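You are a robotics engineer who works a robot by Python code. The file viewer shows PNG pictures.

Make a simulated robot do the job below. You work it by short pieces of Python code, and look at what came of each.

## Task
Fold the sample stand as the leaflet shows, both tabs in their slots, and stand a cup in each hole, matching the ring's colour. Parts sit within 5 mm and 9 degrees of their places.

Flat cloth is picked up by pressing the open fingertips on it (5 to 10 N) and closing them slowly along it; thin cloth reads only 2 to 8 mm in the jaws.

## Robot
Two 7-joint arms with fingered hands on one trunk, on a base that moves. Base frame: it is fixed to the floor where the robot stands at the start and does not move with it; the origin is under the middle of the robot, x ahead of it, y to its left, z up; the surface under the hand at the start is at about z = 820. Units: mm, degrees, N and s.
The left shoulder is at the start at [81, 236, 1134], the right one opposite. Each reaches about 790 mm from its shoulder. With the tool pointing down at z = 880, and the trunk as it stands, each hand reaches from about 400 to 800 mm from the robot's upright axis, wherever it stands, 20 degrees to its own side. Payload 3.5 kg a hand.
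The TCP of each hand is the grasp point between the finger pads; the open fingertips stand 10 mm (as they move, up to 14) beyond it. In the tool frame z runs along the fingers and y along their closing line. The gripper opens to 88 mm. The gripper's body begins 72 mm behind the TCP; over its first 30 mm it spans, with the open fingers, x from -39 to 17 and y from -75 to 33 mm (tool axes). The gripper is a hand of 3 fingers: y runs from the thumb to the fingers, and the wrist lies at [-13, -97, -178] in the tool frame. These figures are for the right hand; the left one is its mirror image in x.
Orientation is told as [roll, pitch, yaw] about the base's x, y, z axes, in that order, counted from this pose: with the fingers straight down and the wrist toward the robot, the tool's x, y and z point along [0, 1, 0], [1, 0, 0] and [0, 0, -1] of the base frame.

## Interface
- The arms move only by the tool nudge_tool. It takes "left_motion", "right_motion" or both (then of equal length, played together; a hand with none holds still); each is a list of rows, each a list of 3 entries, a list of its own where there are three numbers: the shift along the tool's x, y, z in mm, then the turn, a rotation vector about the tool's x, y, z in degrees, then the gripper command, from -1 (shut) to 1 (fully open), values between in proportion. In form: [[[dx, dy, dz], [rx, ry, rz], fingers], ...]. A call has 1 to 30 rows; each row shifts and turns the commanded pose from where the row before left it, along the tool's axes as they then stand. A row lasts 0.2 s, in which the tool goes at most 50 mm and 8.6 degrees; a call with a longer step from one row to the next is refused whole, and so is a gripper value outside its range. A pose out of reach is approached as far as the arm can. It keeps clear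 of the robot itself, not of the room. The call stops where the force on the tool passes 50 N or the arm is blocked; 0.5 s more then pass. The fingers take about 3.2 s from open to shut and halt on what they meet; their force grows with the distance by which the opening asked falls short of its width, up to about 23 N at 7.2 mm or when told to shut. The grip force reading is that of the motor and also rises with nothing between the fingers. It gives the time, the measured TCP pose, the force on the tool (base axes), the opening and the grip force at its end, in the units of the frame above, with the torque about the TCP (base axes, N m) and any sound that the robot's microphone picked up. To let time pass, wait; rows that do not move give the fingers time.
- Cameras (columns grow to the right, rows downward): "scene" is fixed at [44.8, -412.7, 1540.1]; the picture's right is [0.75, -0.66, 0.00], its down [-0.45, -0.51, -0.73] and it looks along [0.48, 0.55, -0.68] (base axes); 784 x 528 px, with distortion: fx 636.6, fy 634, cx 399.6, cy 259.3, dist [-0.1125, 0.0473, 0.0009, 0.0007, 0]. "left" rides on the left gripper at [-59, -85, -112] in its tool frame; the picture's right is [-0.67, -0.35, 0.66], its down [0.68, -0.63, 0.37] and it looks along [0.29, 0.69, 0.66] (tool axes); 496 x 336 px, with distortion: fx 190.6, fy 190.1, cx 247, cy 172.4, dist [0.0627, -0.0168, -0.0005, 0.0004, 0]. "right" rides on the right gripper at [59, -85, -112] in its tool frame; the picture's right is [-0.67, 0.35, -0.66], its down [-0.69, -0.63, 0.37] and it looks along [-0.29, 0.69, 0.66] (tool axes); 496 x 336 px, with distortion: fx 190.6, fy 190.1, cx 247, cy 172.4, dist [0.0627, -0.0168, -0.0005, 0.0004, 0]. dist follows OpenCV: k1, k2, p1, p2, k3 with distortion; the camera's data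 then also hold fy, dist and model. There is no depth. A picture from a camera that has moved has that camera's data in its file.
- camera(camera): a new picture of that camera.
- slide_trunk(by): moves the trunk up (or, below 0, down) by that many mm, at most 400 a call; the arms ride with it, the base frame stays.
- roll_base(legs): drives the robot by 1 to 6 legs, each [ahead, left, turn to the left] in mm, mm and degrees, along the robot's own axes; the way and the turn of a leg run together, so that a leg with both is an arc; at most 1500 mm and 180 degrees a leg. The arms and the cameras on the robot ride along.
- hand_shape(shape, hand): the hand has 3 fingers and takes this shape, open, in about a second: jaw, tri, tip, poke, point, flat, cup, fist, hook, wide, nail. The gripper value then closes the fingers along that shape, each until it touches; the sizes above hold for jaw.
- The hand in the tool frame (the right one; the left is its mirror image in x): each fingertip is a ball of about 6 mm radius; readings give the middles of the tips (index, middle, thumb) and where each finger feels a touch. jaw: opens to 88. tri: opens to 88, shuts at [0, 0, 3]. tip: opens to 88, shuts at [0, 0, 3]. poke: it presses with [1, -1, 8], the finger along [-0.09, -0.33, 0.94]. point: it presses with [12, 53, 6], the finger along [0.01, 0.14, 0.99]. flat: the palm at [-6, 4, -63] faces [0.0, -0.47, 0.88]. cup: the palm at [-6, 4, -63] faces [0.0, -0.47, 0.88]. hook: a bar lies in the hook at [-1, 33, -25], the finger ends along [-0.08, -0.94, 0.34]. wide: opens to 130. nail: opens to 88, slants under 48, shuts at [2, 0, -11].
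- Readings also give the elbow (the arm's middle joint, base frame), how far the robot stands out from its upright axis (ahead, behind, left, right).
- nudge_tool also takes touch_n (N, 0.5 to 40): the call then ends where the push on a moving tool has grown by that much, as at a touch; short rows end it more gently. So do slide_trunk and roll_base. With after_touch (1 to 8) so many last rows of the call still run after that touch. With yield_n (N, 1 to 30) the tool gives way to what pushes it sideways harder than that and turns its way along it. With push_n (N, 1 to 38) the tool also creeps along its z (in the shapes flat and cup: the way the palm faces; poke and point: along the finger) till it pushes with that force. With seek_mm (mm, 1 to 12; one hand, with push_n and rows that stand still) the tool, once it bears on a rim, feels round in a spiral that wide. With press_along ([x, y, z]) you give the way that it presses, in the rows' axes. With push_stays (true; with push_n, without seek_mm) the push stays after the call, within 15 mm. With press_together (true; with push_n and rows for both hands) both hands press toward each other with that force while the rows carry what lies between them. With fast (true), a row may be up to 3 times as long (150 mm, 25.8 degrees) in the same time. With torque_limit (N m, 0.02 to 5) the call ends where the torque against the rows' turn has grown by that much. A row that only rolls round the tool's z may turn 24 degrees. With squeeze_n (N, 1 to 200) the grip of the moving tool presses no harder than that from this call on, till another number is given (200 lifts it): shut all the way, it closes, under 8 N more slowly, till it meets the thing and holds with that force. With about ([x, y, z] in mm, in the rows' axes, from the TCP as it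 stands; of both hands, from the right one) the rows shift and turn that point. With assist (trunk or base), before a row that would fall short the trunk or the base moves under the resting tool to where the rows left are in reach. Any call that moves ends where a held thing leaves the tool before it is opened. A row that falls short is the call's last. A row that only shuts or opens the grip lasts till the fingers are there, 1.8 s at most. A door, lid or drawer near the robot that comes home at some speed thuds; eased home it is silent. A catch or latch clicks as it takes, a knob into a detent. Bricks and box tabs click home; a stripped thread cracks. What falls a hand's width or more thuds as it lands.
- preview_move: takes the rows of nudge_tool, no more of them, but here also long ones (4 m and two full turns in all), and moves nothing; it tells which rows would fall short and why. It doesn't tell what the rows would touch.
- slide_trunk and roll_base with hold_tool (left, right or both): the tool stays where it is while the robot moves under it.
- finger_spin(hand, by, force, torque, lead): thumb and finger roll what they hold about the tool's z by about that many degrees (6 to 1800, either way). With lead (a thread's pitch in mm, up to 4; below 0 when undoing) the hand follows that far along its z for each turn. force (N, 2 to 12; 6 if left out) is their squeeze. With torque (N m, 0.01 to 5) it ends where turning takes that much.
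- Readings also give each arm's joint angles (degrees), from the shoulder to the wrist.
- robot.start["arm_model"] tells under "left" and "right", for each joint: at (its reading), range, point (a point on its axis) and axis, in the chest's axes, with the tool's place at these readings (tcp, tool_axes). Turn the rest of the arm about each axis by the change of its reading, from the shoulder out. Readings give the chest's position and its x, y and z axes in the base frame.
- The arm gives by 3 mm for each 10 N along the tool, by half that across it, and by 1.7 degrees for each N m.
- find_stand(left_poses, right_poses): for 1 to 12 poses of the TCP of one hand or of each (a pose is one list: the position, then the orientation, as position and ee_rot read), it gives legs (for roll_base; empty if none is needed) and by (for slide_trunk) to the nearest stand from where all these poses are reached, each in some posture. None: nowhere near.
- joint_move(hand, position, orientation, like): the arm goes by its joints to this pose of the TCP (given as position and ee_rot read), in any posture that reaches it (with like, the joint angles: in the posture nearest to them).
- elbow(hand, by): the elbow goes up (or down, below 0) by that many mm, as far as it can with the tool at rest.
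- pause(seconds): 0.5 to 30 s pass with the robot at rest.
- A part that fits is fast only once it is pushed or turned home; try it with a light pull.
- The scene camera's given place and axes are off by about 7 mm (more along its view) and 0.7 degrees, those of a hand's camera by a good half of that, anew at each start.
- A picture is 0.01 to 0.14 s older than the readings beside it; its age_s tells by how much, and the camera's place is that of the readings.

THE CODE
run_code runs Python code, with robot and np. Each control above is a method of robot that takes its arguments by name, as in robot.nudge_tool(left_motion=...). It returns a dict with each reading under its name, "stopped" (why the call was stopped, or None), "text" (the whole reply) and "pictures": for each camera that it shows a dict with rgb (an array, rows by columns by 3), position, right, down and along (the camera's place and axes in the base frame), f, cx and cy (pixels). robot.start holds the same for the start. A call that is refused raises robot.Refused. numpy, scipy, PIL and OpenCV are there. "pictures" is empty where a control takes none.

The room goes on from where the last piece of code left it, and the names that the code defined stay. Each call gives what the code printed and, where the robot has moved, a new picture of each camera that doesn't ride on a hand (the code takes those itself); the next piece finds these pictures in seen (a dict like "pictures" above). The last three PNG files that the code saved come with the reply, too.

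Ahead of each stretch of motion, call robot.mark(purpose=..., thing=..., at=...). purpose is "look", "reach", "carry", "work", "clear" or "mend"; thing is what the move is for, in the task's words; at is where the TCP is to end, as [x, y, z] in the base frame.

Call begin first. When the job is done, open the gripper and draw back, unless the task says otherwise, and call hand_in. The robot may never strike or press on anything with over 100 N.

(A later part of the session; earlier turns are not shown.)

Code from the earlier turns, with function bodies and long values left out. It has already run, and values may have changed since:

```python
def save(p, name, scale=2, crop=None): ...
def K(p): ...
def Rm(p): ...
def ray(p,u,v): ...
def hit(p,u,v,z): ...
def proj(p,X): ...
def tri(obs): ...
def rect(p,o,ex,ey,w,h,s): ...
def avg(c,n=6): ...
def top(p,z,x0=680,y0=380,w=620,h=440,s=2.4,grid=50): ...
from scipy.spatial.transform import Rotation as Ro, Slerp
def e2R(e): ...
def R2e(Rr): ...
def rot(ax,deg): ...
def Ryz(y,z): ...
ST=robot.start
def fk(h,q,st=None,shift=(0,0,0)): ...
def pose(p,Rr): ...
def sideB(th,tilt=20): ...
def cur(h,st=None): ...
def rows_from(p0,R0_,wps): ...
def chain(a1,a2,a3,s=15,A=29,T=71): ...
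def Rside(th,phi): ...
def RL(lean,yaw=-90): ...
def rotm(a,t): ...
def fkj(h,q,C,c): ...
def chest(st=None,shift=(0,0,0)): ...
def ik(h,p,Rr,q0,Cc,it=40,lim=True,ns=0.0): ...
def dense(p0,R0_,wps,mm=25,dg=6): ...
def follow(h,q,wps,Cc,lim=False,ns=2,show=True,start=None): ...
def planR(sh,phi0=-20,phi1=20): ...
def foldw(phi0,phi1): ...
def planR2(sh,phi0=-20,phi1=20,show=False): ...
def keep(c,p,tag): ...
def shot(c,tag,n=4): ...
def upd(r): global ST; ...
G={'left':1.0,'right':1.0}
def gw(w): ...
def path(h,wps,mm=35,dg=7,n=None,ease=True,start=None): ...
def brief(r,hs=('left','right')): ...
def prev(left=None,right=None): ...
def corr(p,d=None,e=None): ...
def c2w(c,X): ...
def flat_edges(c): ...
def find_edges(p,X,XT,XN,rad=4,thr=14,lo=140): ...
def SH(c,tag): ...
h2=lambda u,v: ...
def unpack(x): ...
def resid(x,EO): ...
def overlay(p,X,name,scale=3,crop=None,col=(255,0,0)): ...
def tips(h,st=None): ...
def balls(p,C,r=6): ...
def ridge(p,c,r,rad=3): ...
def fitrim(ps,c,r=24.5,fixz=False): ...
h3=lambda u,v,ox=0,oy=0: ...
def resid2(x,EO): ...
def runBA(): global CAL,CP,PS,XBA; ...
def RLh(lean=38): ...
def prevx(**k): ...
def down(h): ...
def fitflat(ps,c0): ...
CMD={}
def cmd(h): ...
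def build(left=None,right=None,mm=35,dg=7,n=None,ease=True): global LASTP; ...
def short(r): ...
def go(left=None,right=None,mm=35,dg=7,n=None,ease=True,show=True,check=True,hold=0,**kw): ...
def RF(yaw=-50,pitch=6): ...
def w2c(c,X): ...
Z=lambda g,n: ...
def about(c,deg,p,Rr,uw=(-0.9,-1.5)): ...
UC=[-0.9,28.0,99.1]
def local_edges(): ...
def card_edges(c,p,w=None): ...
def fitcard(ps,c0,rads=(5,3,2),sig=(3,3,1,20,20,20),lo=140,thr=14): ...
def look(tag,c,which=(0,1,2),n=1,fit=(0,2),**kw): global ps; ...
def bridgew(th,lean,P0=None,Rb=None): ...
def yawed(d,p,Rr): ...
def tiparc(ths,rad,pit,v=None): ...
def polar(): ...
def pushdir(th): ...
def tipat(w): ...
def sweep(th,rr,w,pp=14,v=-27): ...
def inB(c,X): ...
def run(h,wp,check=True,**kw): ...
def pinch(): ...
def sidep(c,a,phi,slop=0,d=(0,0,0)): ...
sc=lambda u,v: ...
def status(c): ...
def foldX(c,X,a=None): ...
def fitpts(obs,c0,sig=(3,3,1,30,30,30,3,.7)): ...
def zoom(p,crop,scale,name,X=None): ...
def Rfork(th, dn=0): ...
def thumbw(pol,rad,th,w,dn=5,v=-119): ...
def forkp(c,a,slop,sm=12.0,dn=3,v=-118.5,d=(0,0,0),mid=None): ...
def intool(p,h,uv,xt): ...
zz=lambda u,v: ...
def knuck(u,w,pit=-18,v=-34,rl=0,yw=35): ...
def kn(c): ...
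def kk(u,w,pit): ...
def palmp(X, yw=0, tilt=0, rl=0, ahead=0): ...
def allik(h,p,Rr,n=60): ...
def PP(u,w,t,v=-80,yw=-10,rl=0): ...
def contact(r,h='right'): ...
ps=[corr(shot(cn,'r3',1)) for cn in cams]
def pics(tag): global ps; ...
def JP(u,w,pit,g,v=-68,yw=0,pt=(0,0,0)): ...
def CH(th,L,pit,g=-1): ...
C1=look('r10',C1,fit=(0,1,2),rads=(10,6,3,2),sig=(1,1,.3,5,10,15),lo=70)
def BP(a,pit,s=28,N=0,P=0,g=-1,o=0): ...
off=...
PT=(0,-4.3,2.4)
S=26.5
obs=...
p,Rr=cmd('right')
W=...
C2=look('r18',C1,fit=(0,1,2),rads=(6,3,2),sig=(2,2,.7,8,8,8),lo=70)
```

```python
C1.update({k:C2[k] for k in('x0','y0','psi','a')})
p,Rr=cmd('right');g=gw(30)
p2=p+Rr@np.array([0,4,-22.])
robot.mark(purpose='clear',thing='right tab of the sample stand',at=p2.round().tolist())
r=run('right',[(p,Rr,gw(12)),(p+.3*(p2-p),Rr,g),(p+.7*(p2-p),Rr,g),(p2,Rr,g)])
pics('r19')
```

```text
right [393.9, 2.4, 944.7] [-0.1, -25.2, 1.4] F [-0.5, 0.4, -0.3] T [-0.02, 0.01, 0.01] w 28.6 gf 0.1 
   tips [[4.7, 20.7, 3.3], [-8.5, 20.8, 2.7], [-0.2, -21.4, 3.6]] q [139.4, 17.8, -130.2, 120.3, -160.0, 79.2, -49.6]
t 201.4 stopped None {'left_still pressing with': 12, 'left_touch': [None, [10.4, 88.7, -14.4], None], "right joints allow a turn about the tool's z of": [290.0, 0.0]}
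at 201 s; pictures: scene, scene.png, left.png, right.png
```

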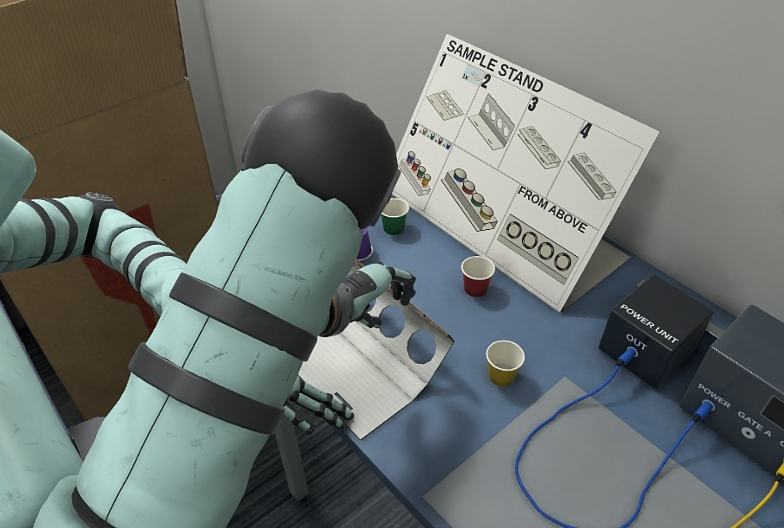

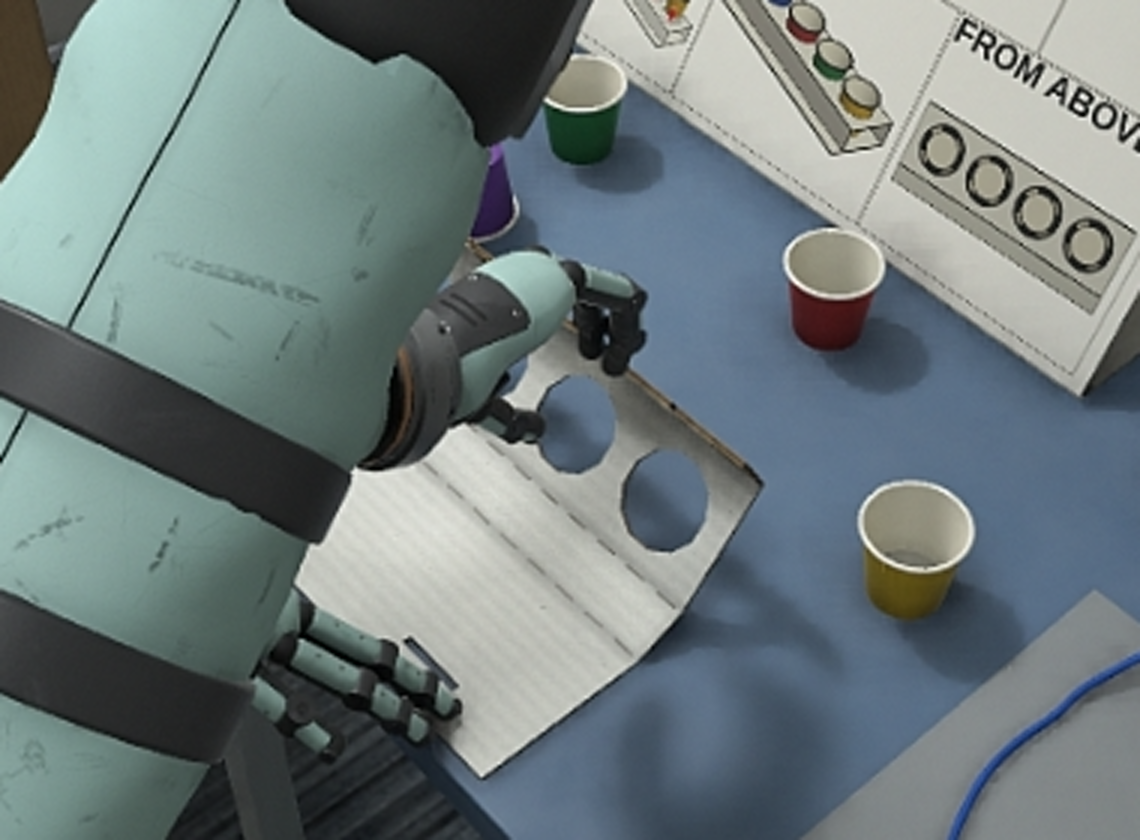

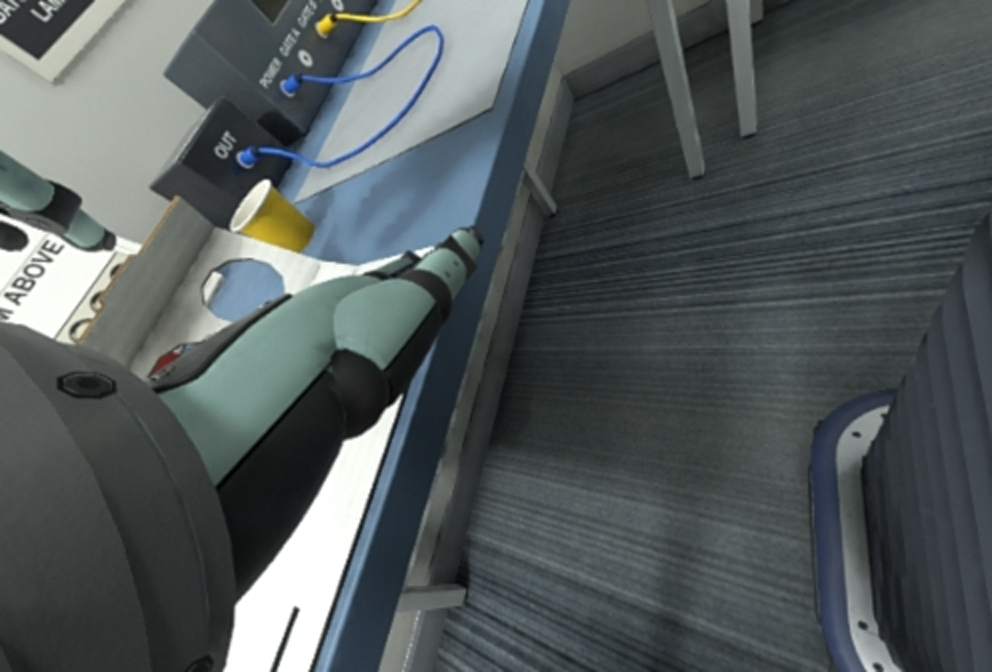

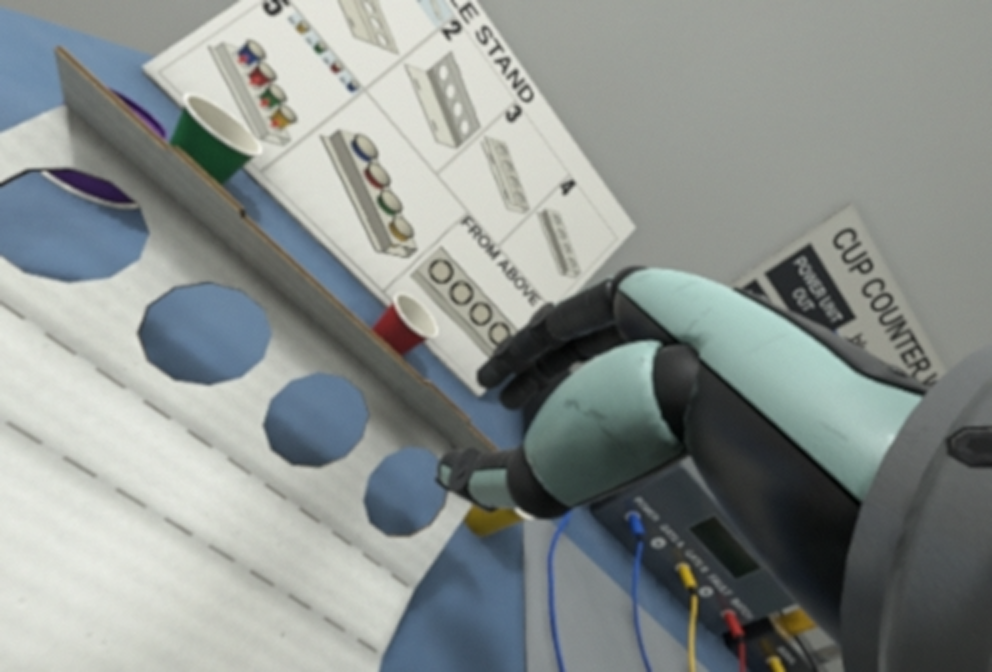

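```python
obs=[(ps[1],[126.7,-130,-1.5],h2(179,196)),(ps[1],[99,-130,0],h2(215,226)),(ps[0],[99,-130,-1.5],sc(763,485)),(ps[0],[126.7,-130,-1.5],sc(745,466)),(ps[0],[28,-130,0],sc(682,614)),(ps[0],[-1,-130,0],sc(638,660)),(ps[0],[-91.3,-130,0],sc(483,776)),(ps[2],[126.7,130,0],h2(56,47)),(ps[2],[99,130,0],h2(65,103)),(ps[2],[126.7,54,0],h2(243,216))]
C1['a']=(20,33,62);C2=fitpts(obs,C1,sig=(1,1,.3,5,10,30,.1,.3))
C1.update({k:C2[k] for k in('x0','y0','psi','a')});status(C1)
PIN=np.array([0,0,3.])
def SP(a,phi=None,slop=0,s=18.5,depth=11,d=(0,0,0),g=-1,c=None):
    c=c or C1;th=sum(a)+slop
    if phi is None: phi=np.interp(th,[100,270,300],[-6,26,26])
    Rr=rot([0,0,1],c['psi'])@Rside(th,phi)
    X=foldX(c,[UC[2]+s,-130+depth,-1.5],a)[0]+rot([0,0,1],c['psi'])@np.array(d,float)
    return (X-Rr@PIN+off,Rr,g)
off=np.zeros(3);Cc=chest()
pre=SP(C1['a'],depth=-22)
q0=np.array(ST['right_joint angles'])
q1,e,pts=ik('right',pre[0],pre[1],[96,46,-116,60,-26,110,-61],Cc);print(pre[0].round(),q1.round(),e,pts[3].round(),pts[5].round())
for f in np.linspace(0,1,9):
    t,Rt,pts,_=fkj('right',q0+f*(q1-q0),*Cc);print(t.round(),np.round(R2e(Rt)),Rt[:,2].round(2),'wr',pts[5].round(),'cam',(t+Rt@[59,-85,-112]).round())
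print(np.degrees(Ro.from_matrix(cur('right')[1].T@pre[1]).magnitude()))
A=[((0,52,90),10),((0,48,132),20),((30,50,100),20),((70,40,85),20),((120,22,85),20),((92,64,92),20),((86,84,95),22),((90,90,90),25)]
print(follow('right',q1,[SP(a,slop=s)[:2] for a,s in A],Cc,ns=4))
```

```text
pts [379.5  70.5   1.1  20.6  28.9  67.4   0.    0.1] [ 0.1  0.5  0.4  0.2 -0.1  0.4  0.3 -0.5  0.1  0.2  0.1  0.2 -0.3  1.   0.  -0.3  0.1 -0.8 -0.3  0.3]
B-frame tips [[75.3, -63.5, 5.7], [76.2, -68.6, 47.7]] L tip [-82.4 -95.    2.6]
tab end [[58.6  0.  90. ]] thetaB 116.8
[446. -83. 903.] [  87.   34. -109.   36.  -38.  122.  -95.] 0.19127171940536417 [ 268. -298. 1086.] [ 526. -259.  965.]
[388.   3. 948.] [ -0. -25.   1.] [ 0.43  0.01 -0.9 ] wr [ 224.  -14. 1067.] cam [ 262.   59. 1012.]
[420. -35. 933.] [  2. -21. -21.] [ 0.35 -0.09 -0.93] wr [ 269.    2. 1063.] cam [ 327.   59. 1009.]
[427. -73. 908.] [  1. -13. -42.] [ 0.18 -0.14 -0.97] wr [ 317.    5. 1060.] cam [ 385.   42. 1000.]
[413. -99. 880.] [ -5.  -3. -62.] [-0.05 -0.08 -1.  ] wr [ 366.   -5. 1054.] cam [431.  13. 983.]
[ 390. -105.  858.] [-15.   8. -82.] [-0.28  0.1  -0.96] wr [ 414.  -29. 1045.] cam [466. -22. 962.]
[373. -93. 848.] [ -29.   18. -103.] [-0.42  0.37 -0.83] wr [ 458.  -68. 1031.] cam [491. -59. 939.]
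[375. -75. 854.] [ -47.   24. -127.] [-0.42  0.67 -0.62] wr [ 493. -121. 1012.] cam [511. -98. 919.]
[401. -66. 874.] [ -67.   27. -153.] [-0.26  0.9  -0.34] wr [ 517. -185.  990.] cam [ 530. -141.  903.]
[446. -83. 903.] [ -87.   27. -179.] [ 0.    1.   -0.04] wr [ 526. -259.  965.] cam [ 548. -196.  893.]
179.0894560372562
[439. -50. 889.] [  88.   43. -102.   61.  -33.   81. -103.] 0.0 elb [ 259. -340. 1109.] wr [ 487. -228.  975.]
[439. -50. 875.] [  83.   52.  -94.   80.  -39.   43. -122.] 0.0 elb [ 236. -387. 1107.] wr [ 435. -227.  975.]
[400. -51. 906.] [  87.   60.  -96.   95.  -39.   36. -114.] 0.0 elb [ 221. -413. 1139.] wr [ 396. -227. 1007.]
[349. -52. 911.] [  90.   67. -103.  113.  -46.   15. -109.] 0.0 elb [ 201. -437. 1162.] wr [ 326. -227. 1011.]
[298. -53. 878.] [ 100.   61. -129.  128.  -39.  -35. -121.] 0.0 elb [ 219. -410. 1184.] wr [ 233. -224.  965.]
[308. -53. 864.] [  91.   59. -126.  126.  -36.  -52. -138.] 0.0 elb [ 221. -413. 1146.] wr [ 217. -220.  932.]
[311. -53. 846.] [  79.   56. -121.  121.  -45.  -67. -145.] 0.0 elb [ 215. -415. 1091.] wr [ 202. -220.  881.]
[309. -53. 833.] [  75.   54. -120.  116.  -50.  -73. -146.] 0.0 elb [ 211. -412. 1066.] wr [ 196. -220.  853.]
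(array([  74.53366271,   53.87459487, -120.4462688 ,  116.35558188,  -49.64514165,  -72.87580597, -145.97831285]), np.float64(16.440797751517806), np.float64(0.009855281719009092))
at 201 s; pictures: none, as the robot has not moved
```

```python
off=CMD['right'][0]-cur('right')[0];print(off)
pre=SP(C1['a'],depth=-20,g=gw(22))
p0=cmd('right')[0];P1=np.array([400,-70,975.]);P2=np.array([420,-110,935.]);P3=pre[0]
W=[]
for f in np.linspace(0,1,9)[1:]:
    Rt=fkj('right',q0+f*(q1-q0),*Cc)[1];Rt=Ro.from_matrix(Rt).as_matrix()
    W.append(((1-f)**3*p0+3*f*(1-f)**2*P1+3*f*f*(1-f)*P2+f**3*P3,Rt,gw(22)))
W[-1]=pre
print(follow('right',q0,[w[:2] for w in W],Cc,ns=4))
rows=build(right=W,mm=35,dg=7.6);print(len(rows['right']));print(robot.preview_move(right_motion=rows['right'][:30])['text'])
```

```text
[ 0.48578325  1.91851403 -0.34293564]
[397. -22. 953.] [ 139.   18. -127.  113. -139.   84.  -53.] 0.0 elb [ 214. -145. 1319.] wr [ 246.   15. 1083.]
[401. -44. 955.] [ 135.   20. -122.  102. -122.   92.  -63.] 0.0 elb [ 227. -163. 1307.] wr [ 291.   34. 1107.]
[406. -63. 953.] [ 129.   23. -120.   87. -108.  101.  -74.] 0.0 elb [ 243. -180. 1284.] wr [ 359.   31. 1127.]
[413. -77. 947.] [ 122.   24. -119.   70.  -96.  112.  -86.] 0.0 elb [ 260. -195. 1251.] wr [ 436.   -1. 1134.]
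[420. -86. 938.] [ 113.   24. -119.   51.  -88.  126.  -98.] 0.0 elb [ 273. -208. 1207.] wr [ 504.  -61. 1121.]
[428. -90. 927.] [ 103.   23. -118.   33.  -81.  141. -110.] 0.0 elb [ 280. -220. 1153.] wr [ 546. -135. 1085.]
[437. -88. 915.] [  93.   25. -112.   24.  -70.  145. -110.] 0.0 elb [ 278. -244. 1105.] wr [ 553. -207. 1031.]
[447. -79. 902.] [ 83.  34. -97.  36. -48. 122. -91.] 0.0 elb [ 265. -302. 1074.] wr [ 527. -255.  965.]
(array([ 83.47772319,  33.99196025, -97.0442874 ,  35.71457626, -47.85608776, 121.62742842, -91.17160876]), np.float64(9.737142477507405), np.float64(0.048052722613445904))
27
every row is in reach
right fingertips at the last pose, as now bent (base frame): [[429.0, -78.0, 889.0], [423.0, -77.0, 901.0], [465.0, -77.0, 913.0]]
at 201 s; pictures: scene
```

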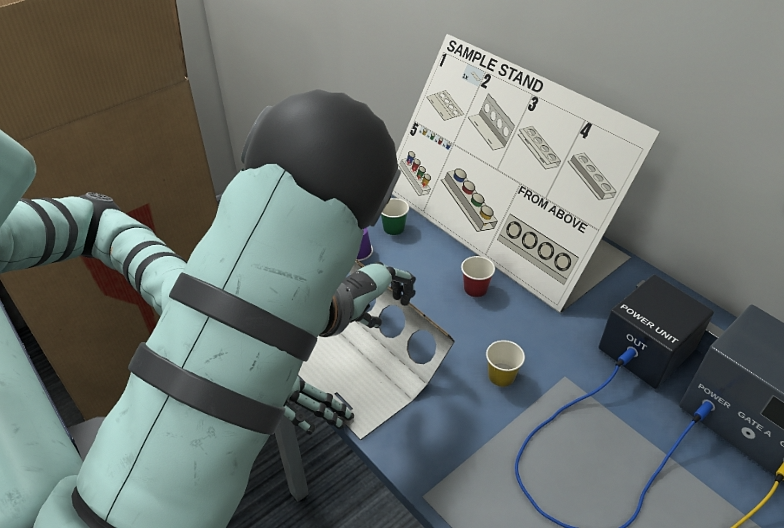

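```python
P1=np.array([400,-80,965.]);P2=np.array([375,-115,915.])
W=[]
for f in np.linspace(0,1,9)[1:]:
    Rt=fkj('right',q0+f*(q1-q0),*Cc)[1];Rt=Ro.from_matrix(Rt).as_matrix()
    W.append(((1-f)**3*p0+3*f*(1-f)**2*P1+3*f*f*(1-f)*P2+f**3*P3,Rt,gw(22)))
W[-1]=pre
robot.mark(purpose='reach',thing='tab wall of the sample stand',at=pre[0].round().tolist())
r=upd(robot.hand_shape(shape='tip',hand='right'));G['right']=1
r=go(right=W,mm=35,dg=7.6)
C2=look('r20',C1,fit=(0,1),rads=(3,2),sig=(.5,.5,.2,2,2,.3),lo=70);status(C1);print(inB(C1,tips('right')).round(1))
```

```text
right [445.4, -79.8, 902.3] [-87.1, 26.8, -178.8] F [0.0, 0.2, 0.3] T [-0.05, -0.01, -0.03] w 24.7 gf 0.0 
   tips [[1.6, 16.4, 2.5], [-7.2, -3.5, -39.3], [0.0, -16.5, 1.7]] q [84.3, 37.3, -97.4, 42.6, -44.7, 116.3, -87.8]
t 209.4 stopped None {'left_still pressing with': 12, 'left_touch': [None, [8.6, 88.3, -13.0], None], "right joints allow a turn about the tool's z of": [10.0, -150.0]}
card [380.58  70.79   0.79  24.53  25.    67.38] [204, 85] 0.17
B-frame tips [[17.1, -149.1, 17.2], [18.7, -149.7, -15.7]] L tip [-82.  -95.2   1.3]
tab end [[58.6  0.  90. ]] thetaB 116.8
[[  17.1 -149.1   17.2]
 [  28.  -190.4   -2.8]
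 [  18.7 -149.7  -15.7]]
at 209 s; pictures: scene, scene.png, left.png, right.png
```

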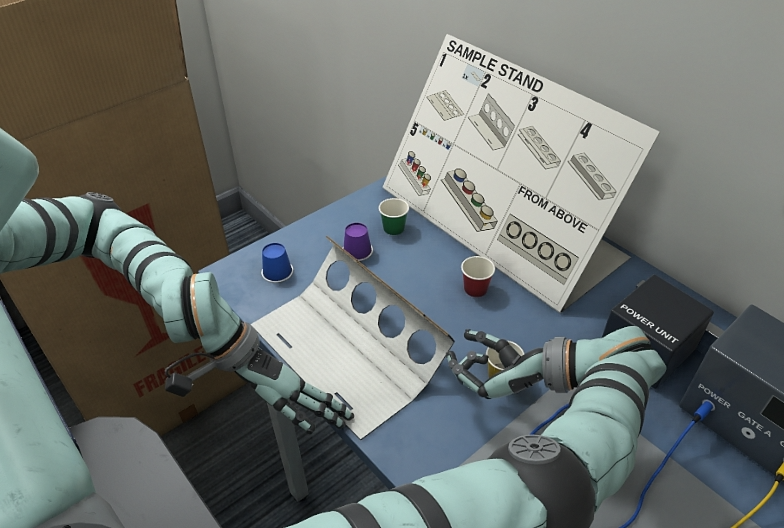

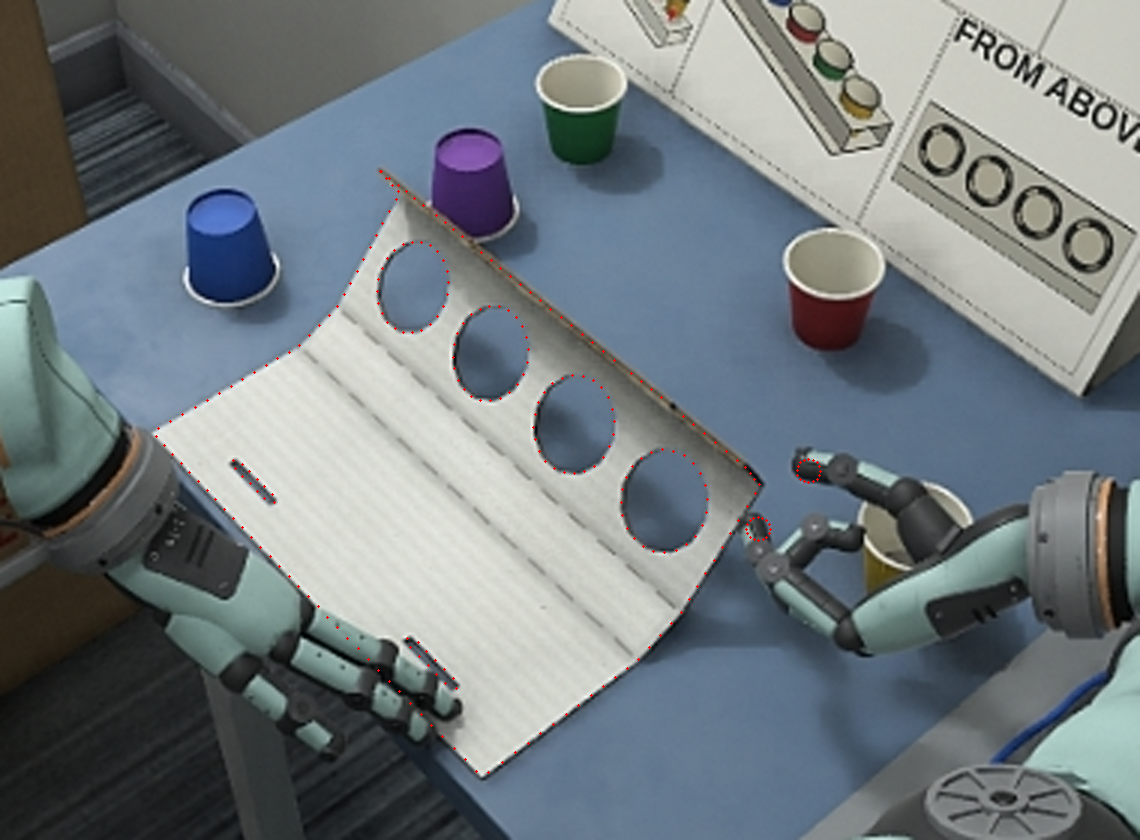

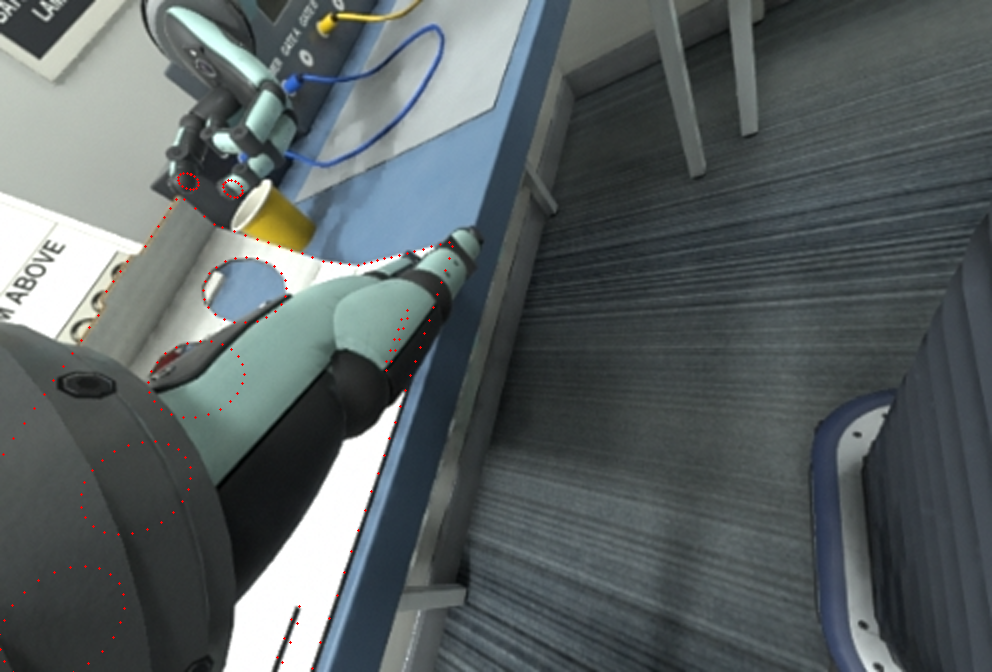

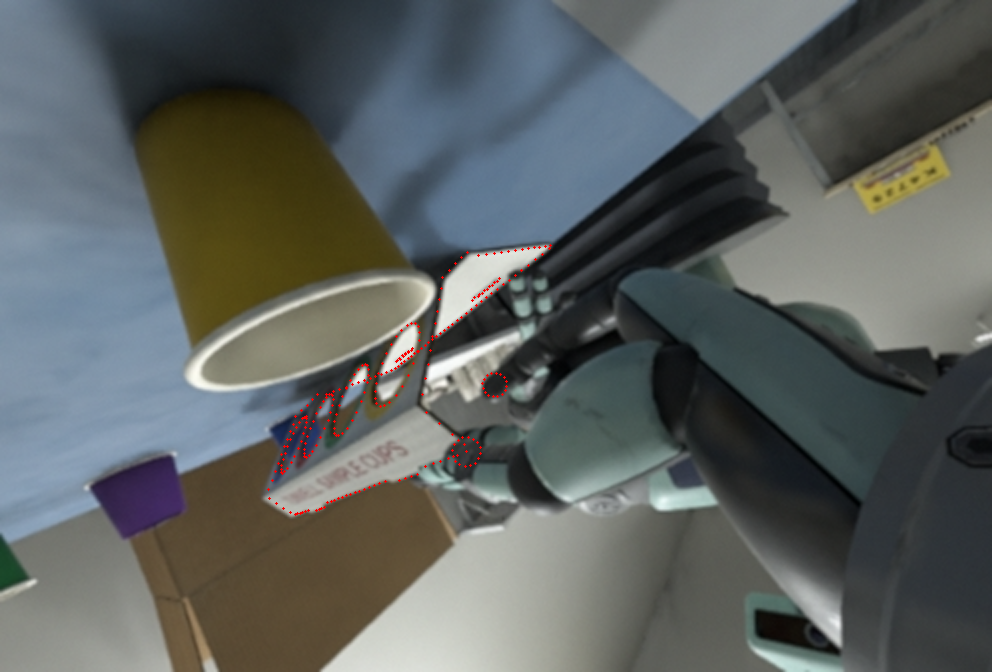

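```python
C1.update({k:C2[k] for k in('x0','y0','psi','a')})
off=CMD['right'][0]-cur('right')[0];print(off);PIN=np.array([0.8,0,2.5])
w=SP(C1['a'],depth=11.5,s=18.5,g=gw(14))
r=go(right=[w],mm=10,show=False)
r=run('right',[(w[0],w[1],-1)]*3,squeeze_n=20)
C2=look('r21',C1,fit=(0,1),rads=(4,2),sig=(.5,.5,.2,3,3,3),lo=70);status(C2)
```

```text
[ 1.31106722  0.40356178 -0.13679464]
right [446.0, -47.7, 906.1] [-87.1, 26.9, -179.2] F [-0.7, 1.0, -0.7] T [-0.03, -0.02, 0.02] w 0.1 gf 19.7 
   tips [[1.9, 5.3, 3.3], [-7.5, -3.0, -47.7], [-0.7, -4.3, 1.8]] q [84.8, 35.1, -95.7, 43.8, -42.6, 111.2, -82.8]
t 213.0 stopped None {'left_mean force': [-2.77, -0.14, 12.19], 'left_still pressing with': 12, 'left_touch': [None, [9.2, 90.0, -12.9], None], 'right_mean force': [-0.27, -0.05, -0.04], 'right_touch': [[1.6, 1.8, 3.3], None, [-0.7, -1.2, 2.1]], "right joints allow a turn about the tool's z of": [10.0, -260.0]}
card [381.    69.86   0.43  26.25  21.07  67.03] [206, 90] 0.25
B-frame tips [[19.1, -114.9, 5.5], [22.2, -116.2, -4.0]] L tip [-81.8 -95.5   2.7]
tab end [[60.6 -0.  91.4]] thetaB 114.4
at 213 s; pictures: scene, scene.png, left.png, right.png
```

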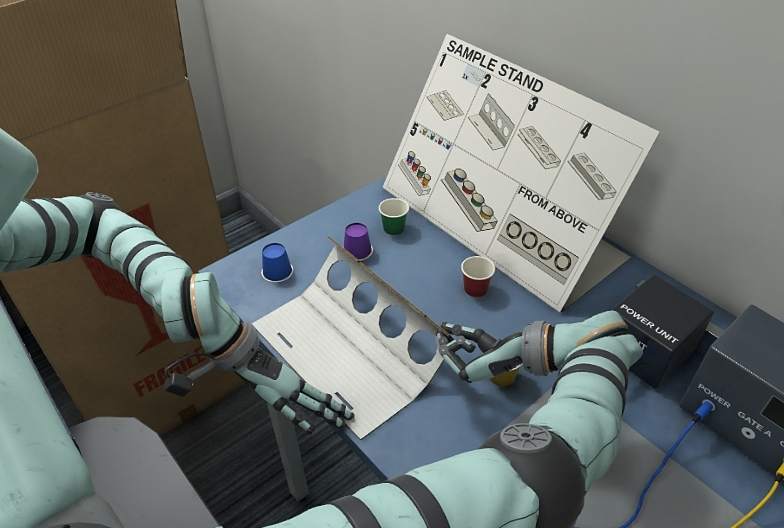

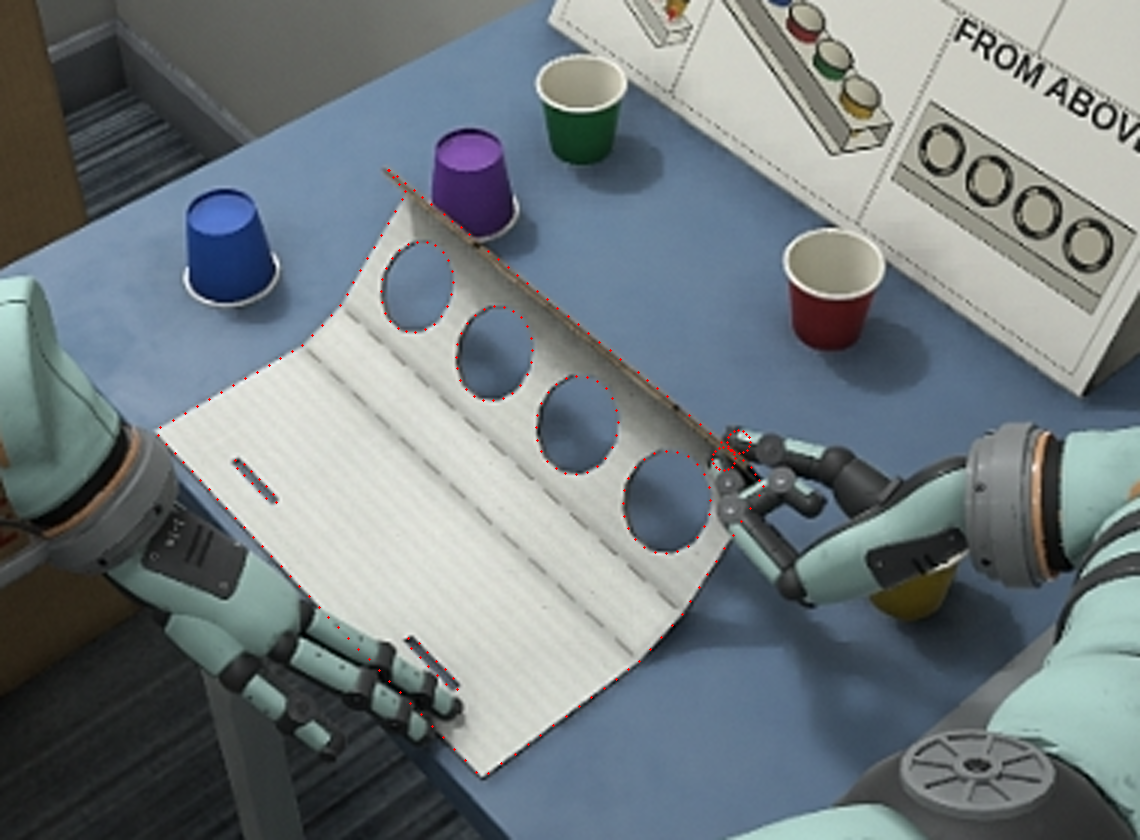

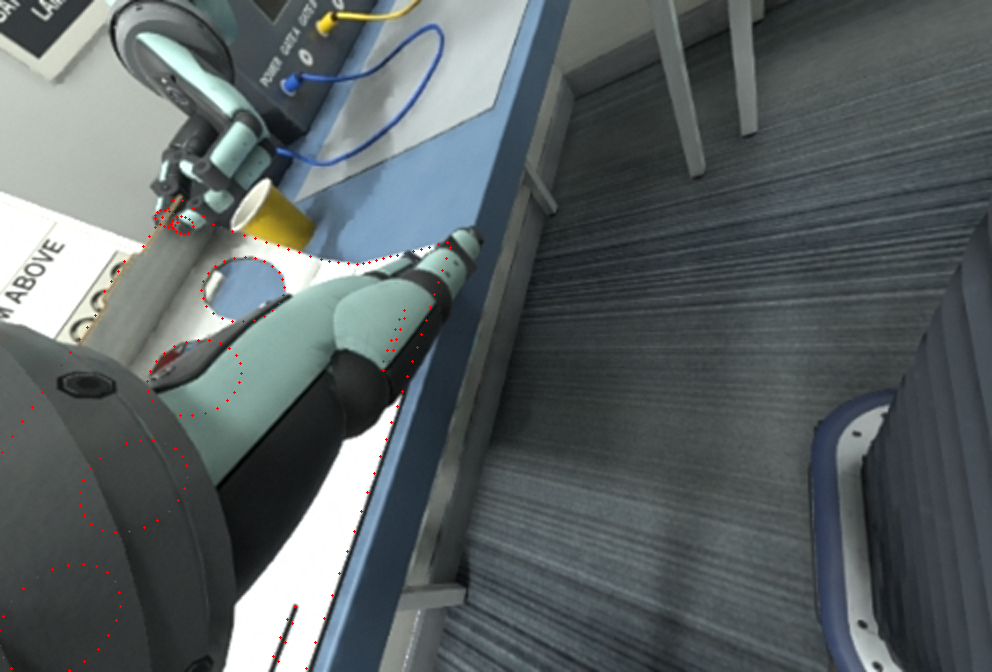

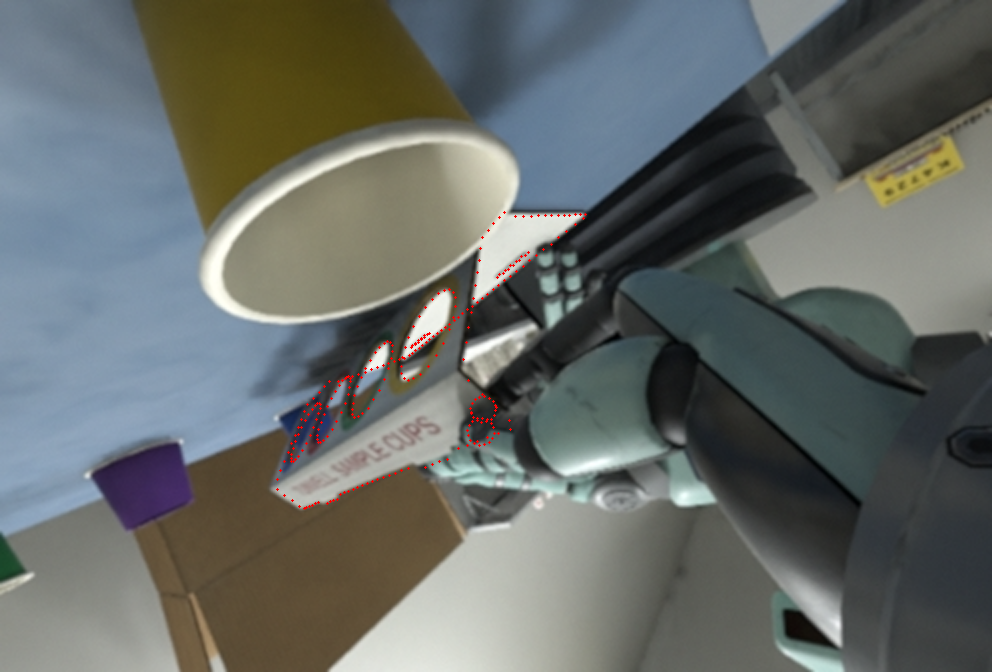

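```python
C1.update({k:C2[k] for k in('x0','y0','psi','a')})
off=CMD['right'][0]-cur('right')[0];print(off);PIN=np.array([0.6,0.5,2.5])
import functools
SQ=functools.partial(SP,s=20.5,depth=14.5)
p,Rr=cur('right');print(p,SQ(C1['a'])[0]-off)
W=[SQ((14,42,82),slop=8),SQ((0,63,100),slop=14,d=(0,0,-1)),SQ((0,63,135),slop=16,d=(-.5,0,-3.5))]
robot.mark(purpose='work',thing='tab wall of the sample stand',at=SQ((90,90,90))[0].round().tolist())
r=go(right=W,mm=8,dg=7,hold=1)
C1['a']=(0,63,132);C2=look('r22',C1,fit=(0,1),rads=(6,4,2),sig=(1,1,.3,3,6,8),lo=70);status(C2)
```

```text
[ 0.30314591 -1.18879797 -1.15570512]
[446.  -47.7 906.1] [446.7905896  -47.61145626 906.29147397]
right [421.9, -50.7, 877.3] [74.6, 56.0, 0.3] F [1.5, -1.6, 6.0] T [-0.01, 0.04, -0.19] w 0.2 gf 20.1 
   tips [[0.7, 4.1, 2.8], [-7.5, -2.5, -50.0], [6.3, -3.1, 1.5]] q [75.5, 57.7, -84.2, 93.6, -58.2, 30.7, -111.9]
t 216.7 stopped None {'left_still pressing with': 12, 'left_touch': [None, [9.5, 88.7, -13.9], None], 'right_touch': [[3.6, 1.6, 1.8], None, [4.7, -1.2, 2.1]], "right joints allow a turn about the tool's z of": [90.0, -50.0]}
card [381.38  70.22   0.48   0.56  56.48 132.71] [223, 69] 0.23
B-frame tips [[25.9, -118.4, 3.4], [23.6, -118.1, -5.5]] L tip [-82.8 -94.4   2.6]
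tab end [[36.5 -0.  53.3]] thetaB 189.7
at 217 s; pictures: scene, scene.png, left.png, right.png
```

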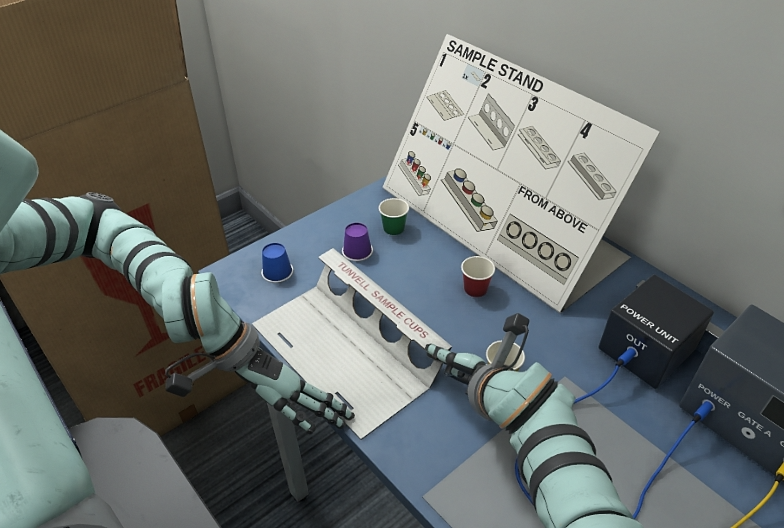

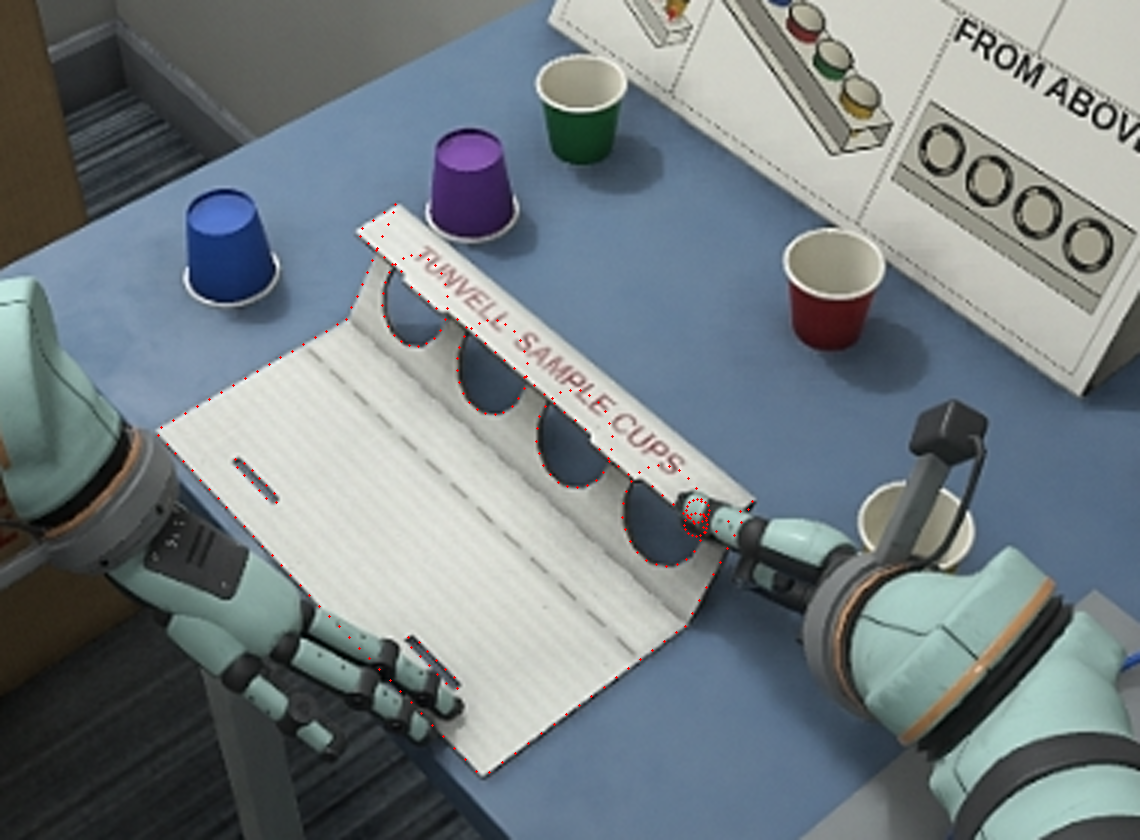

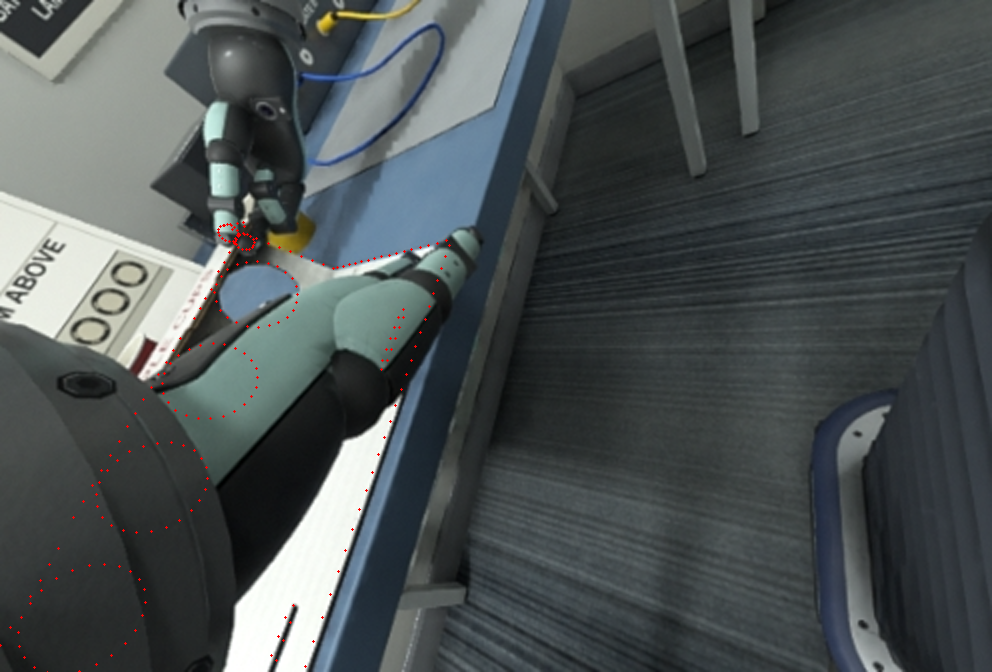

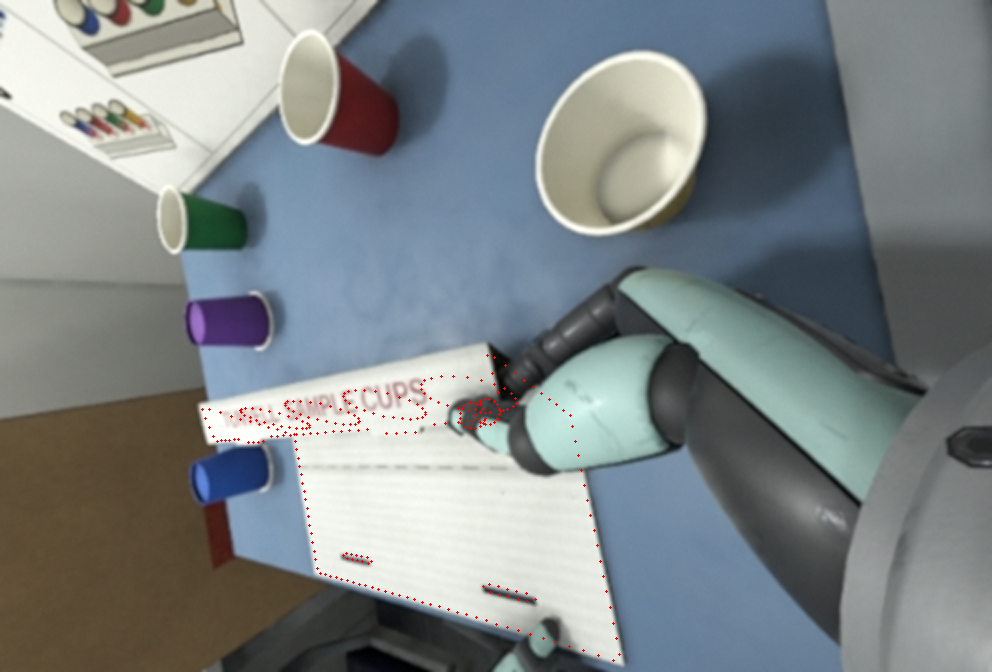

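```python
C1.update({k:C2[k] for k in('x0','y0','psi','a')})
PIN=np.array([2.5,0.5,2.2])
SQ=functools.partial(SP,s=24.7,depth=12)
W=[SQ((2,52,105),slop=14),SQ((17,38,80),slop=3)]
robot.mark(purpose='mend',thing='tab wall of the sample stand',at=W[-1][0].round().tolist())
r=go(right=W,mm=10,dg=8,show=False)
p,Rr=cmd('right');r=run('right',[(p,Rr,gw(15))])
C1['a']=(17,36,78);C2=look('r23',C1,fit=(0,1),rads=(6,4,2),sig=(1,1,.3,6,6,8),lo=70);status(C2)
```

```text
right [430.7, -50.7, 909.2] [-90.8, 48.2, -179.1] F [0.5, 0.5, 0.5] T [0.0, 0.04, 0.02] w 15.0 gf 0.1 
   tips [[-0.4, 13.4, 3.0], [-7.6, -4.1, -41.1], [0.3, -14.1, 2.4]] q [85.4, 45.6, -93.7, 64.4, -39.5, 87.3, -87.2]
t 221.4 stopped None {'left_mean force': [-0.85, -0.48, 12.3], 'left_still pressing with': 12, 'left_touch': [None, [9.1, 88.9, -12.3], None], 'right_mean force': [-0.07, -0.7, 0.06], "right joints allow a turn about the tool's z of": [40.0, -120.0]}
card [384.01  69.07  -0.65  22.14  28.17  76.94] [211, 82] 0.24
B-frame tips [[29.4, -116.5, 18.5], [34.0, -116.6, -8.6]] L tip [-82.  -96.5   3.1]
tab end [[52.7  0.  88.5]] thetaB 127.3
at 221 s; pictures: scene, scene.png, left.png, right.png
```

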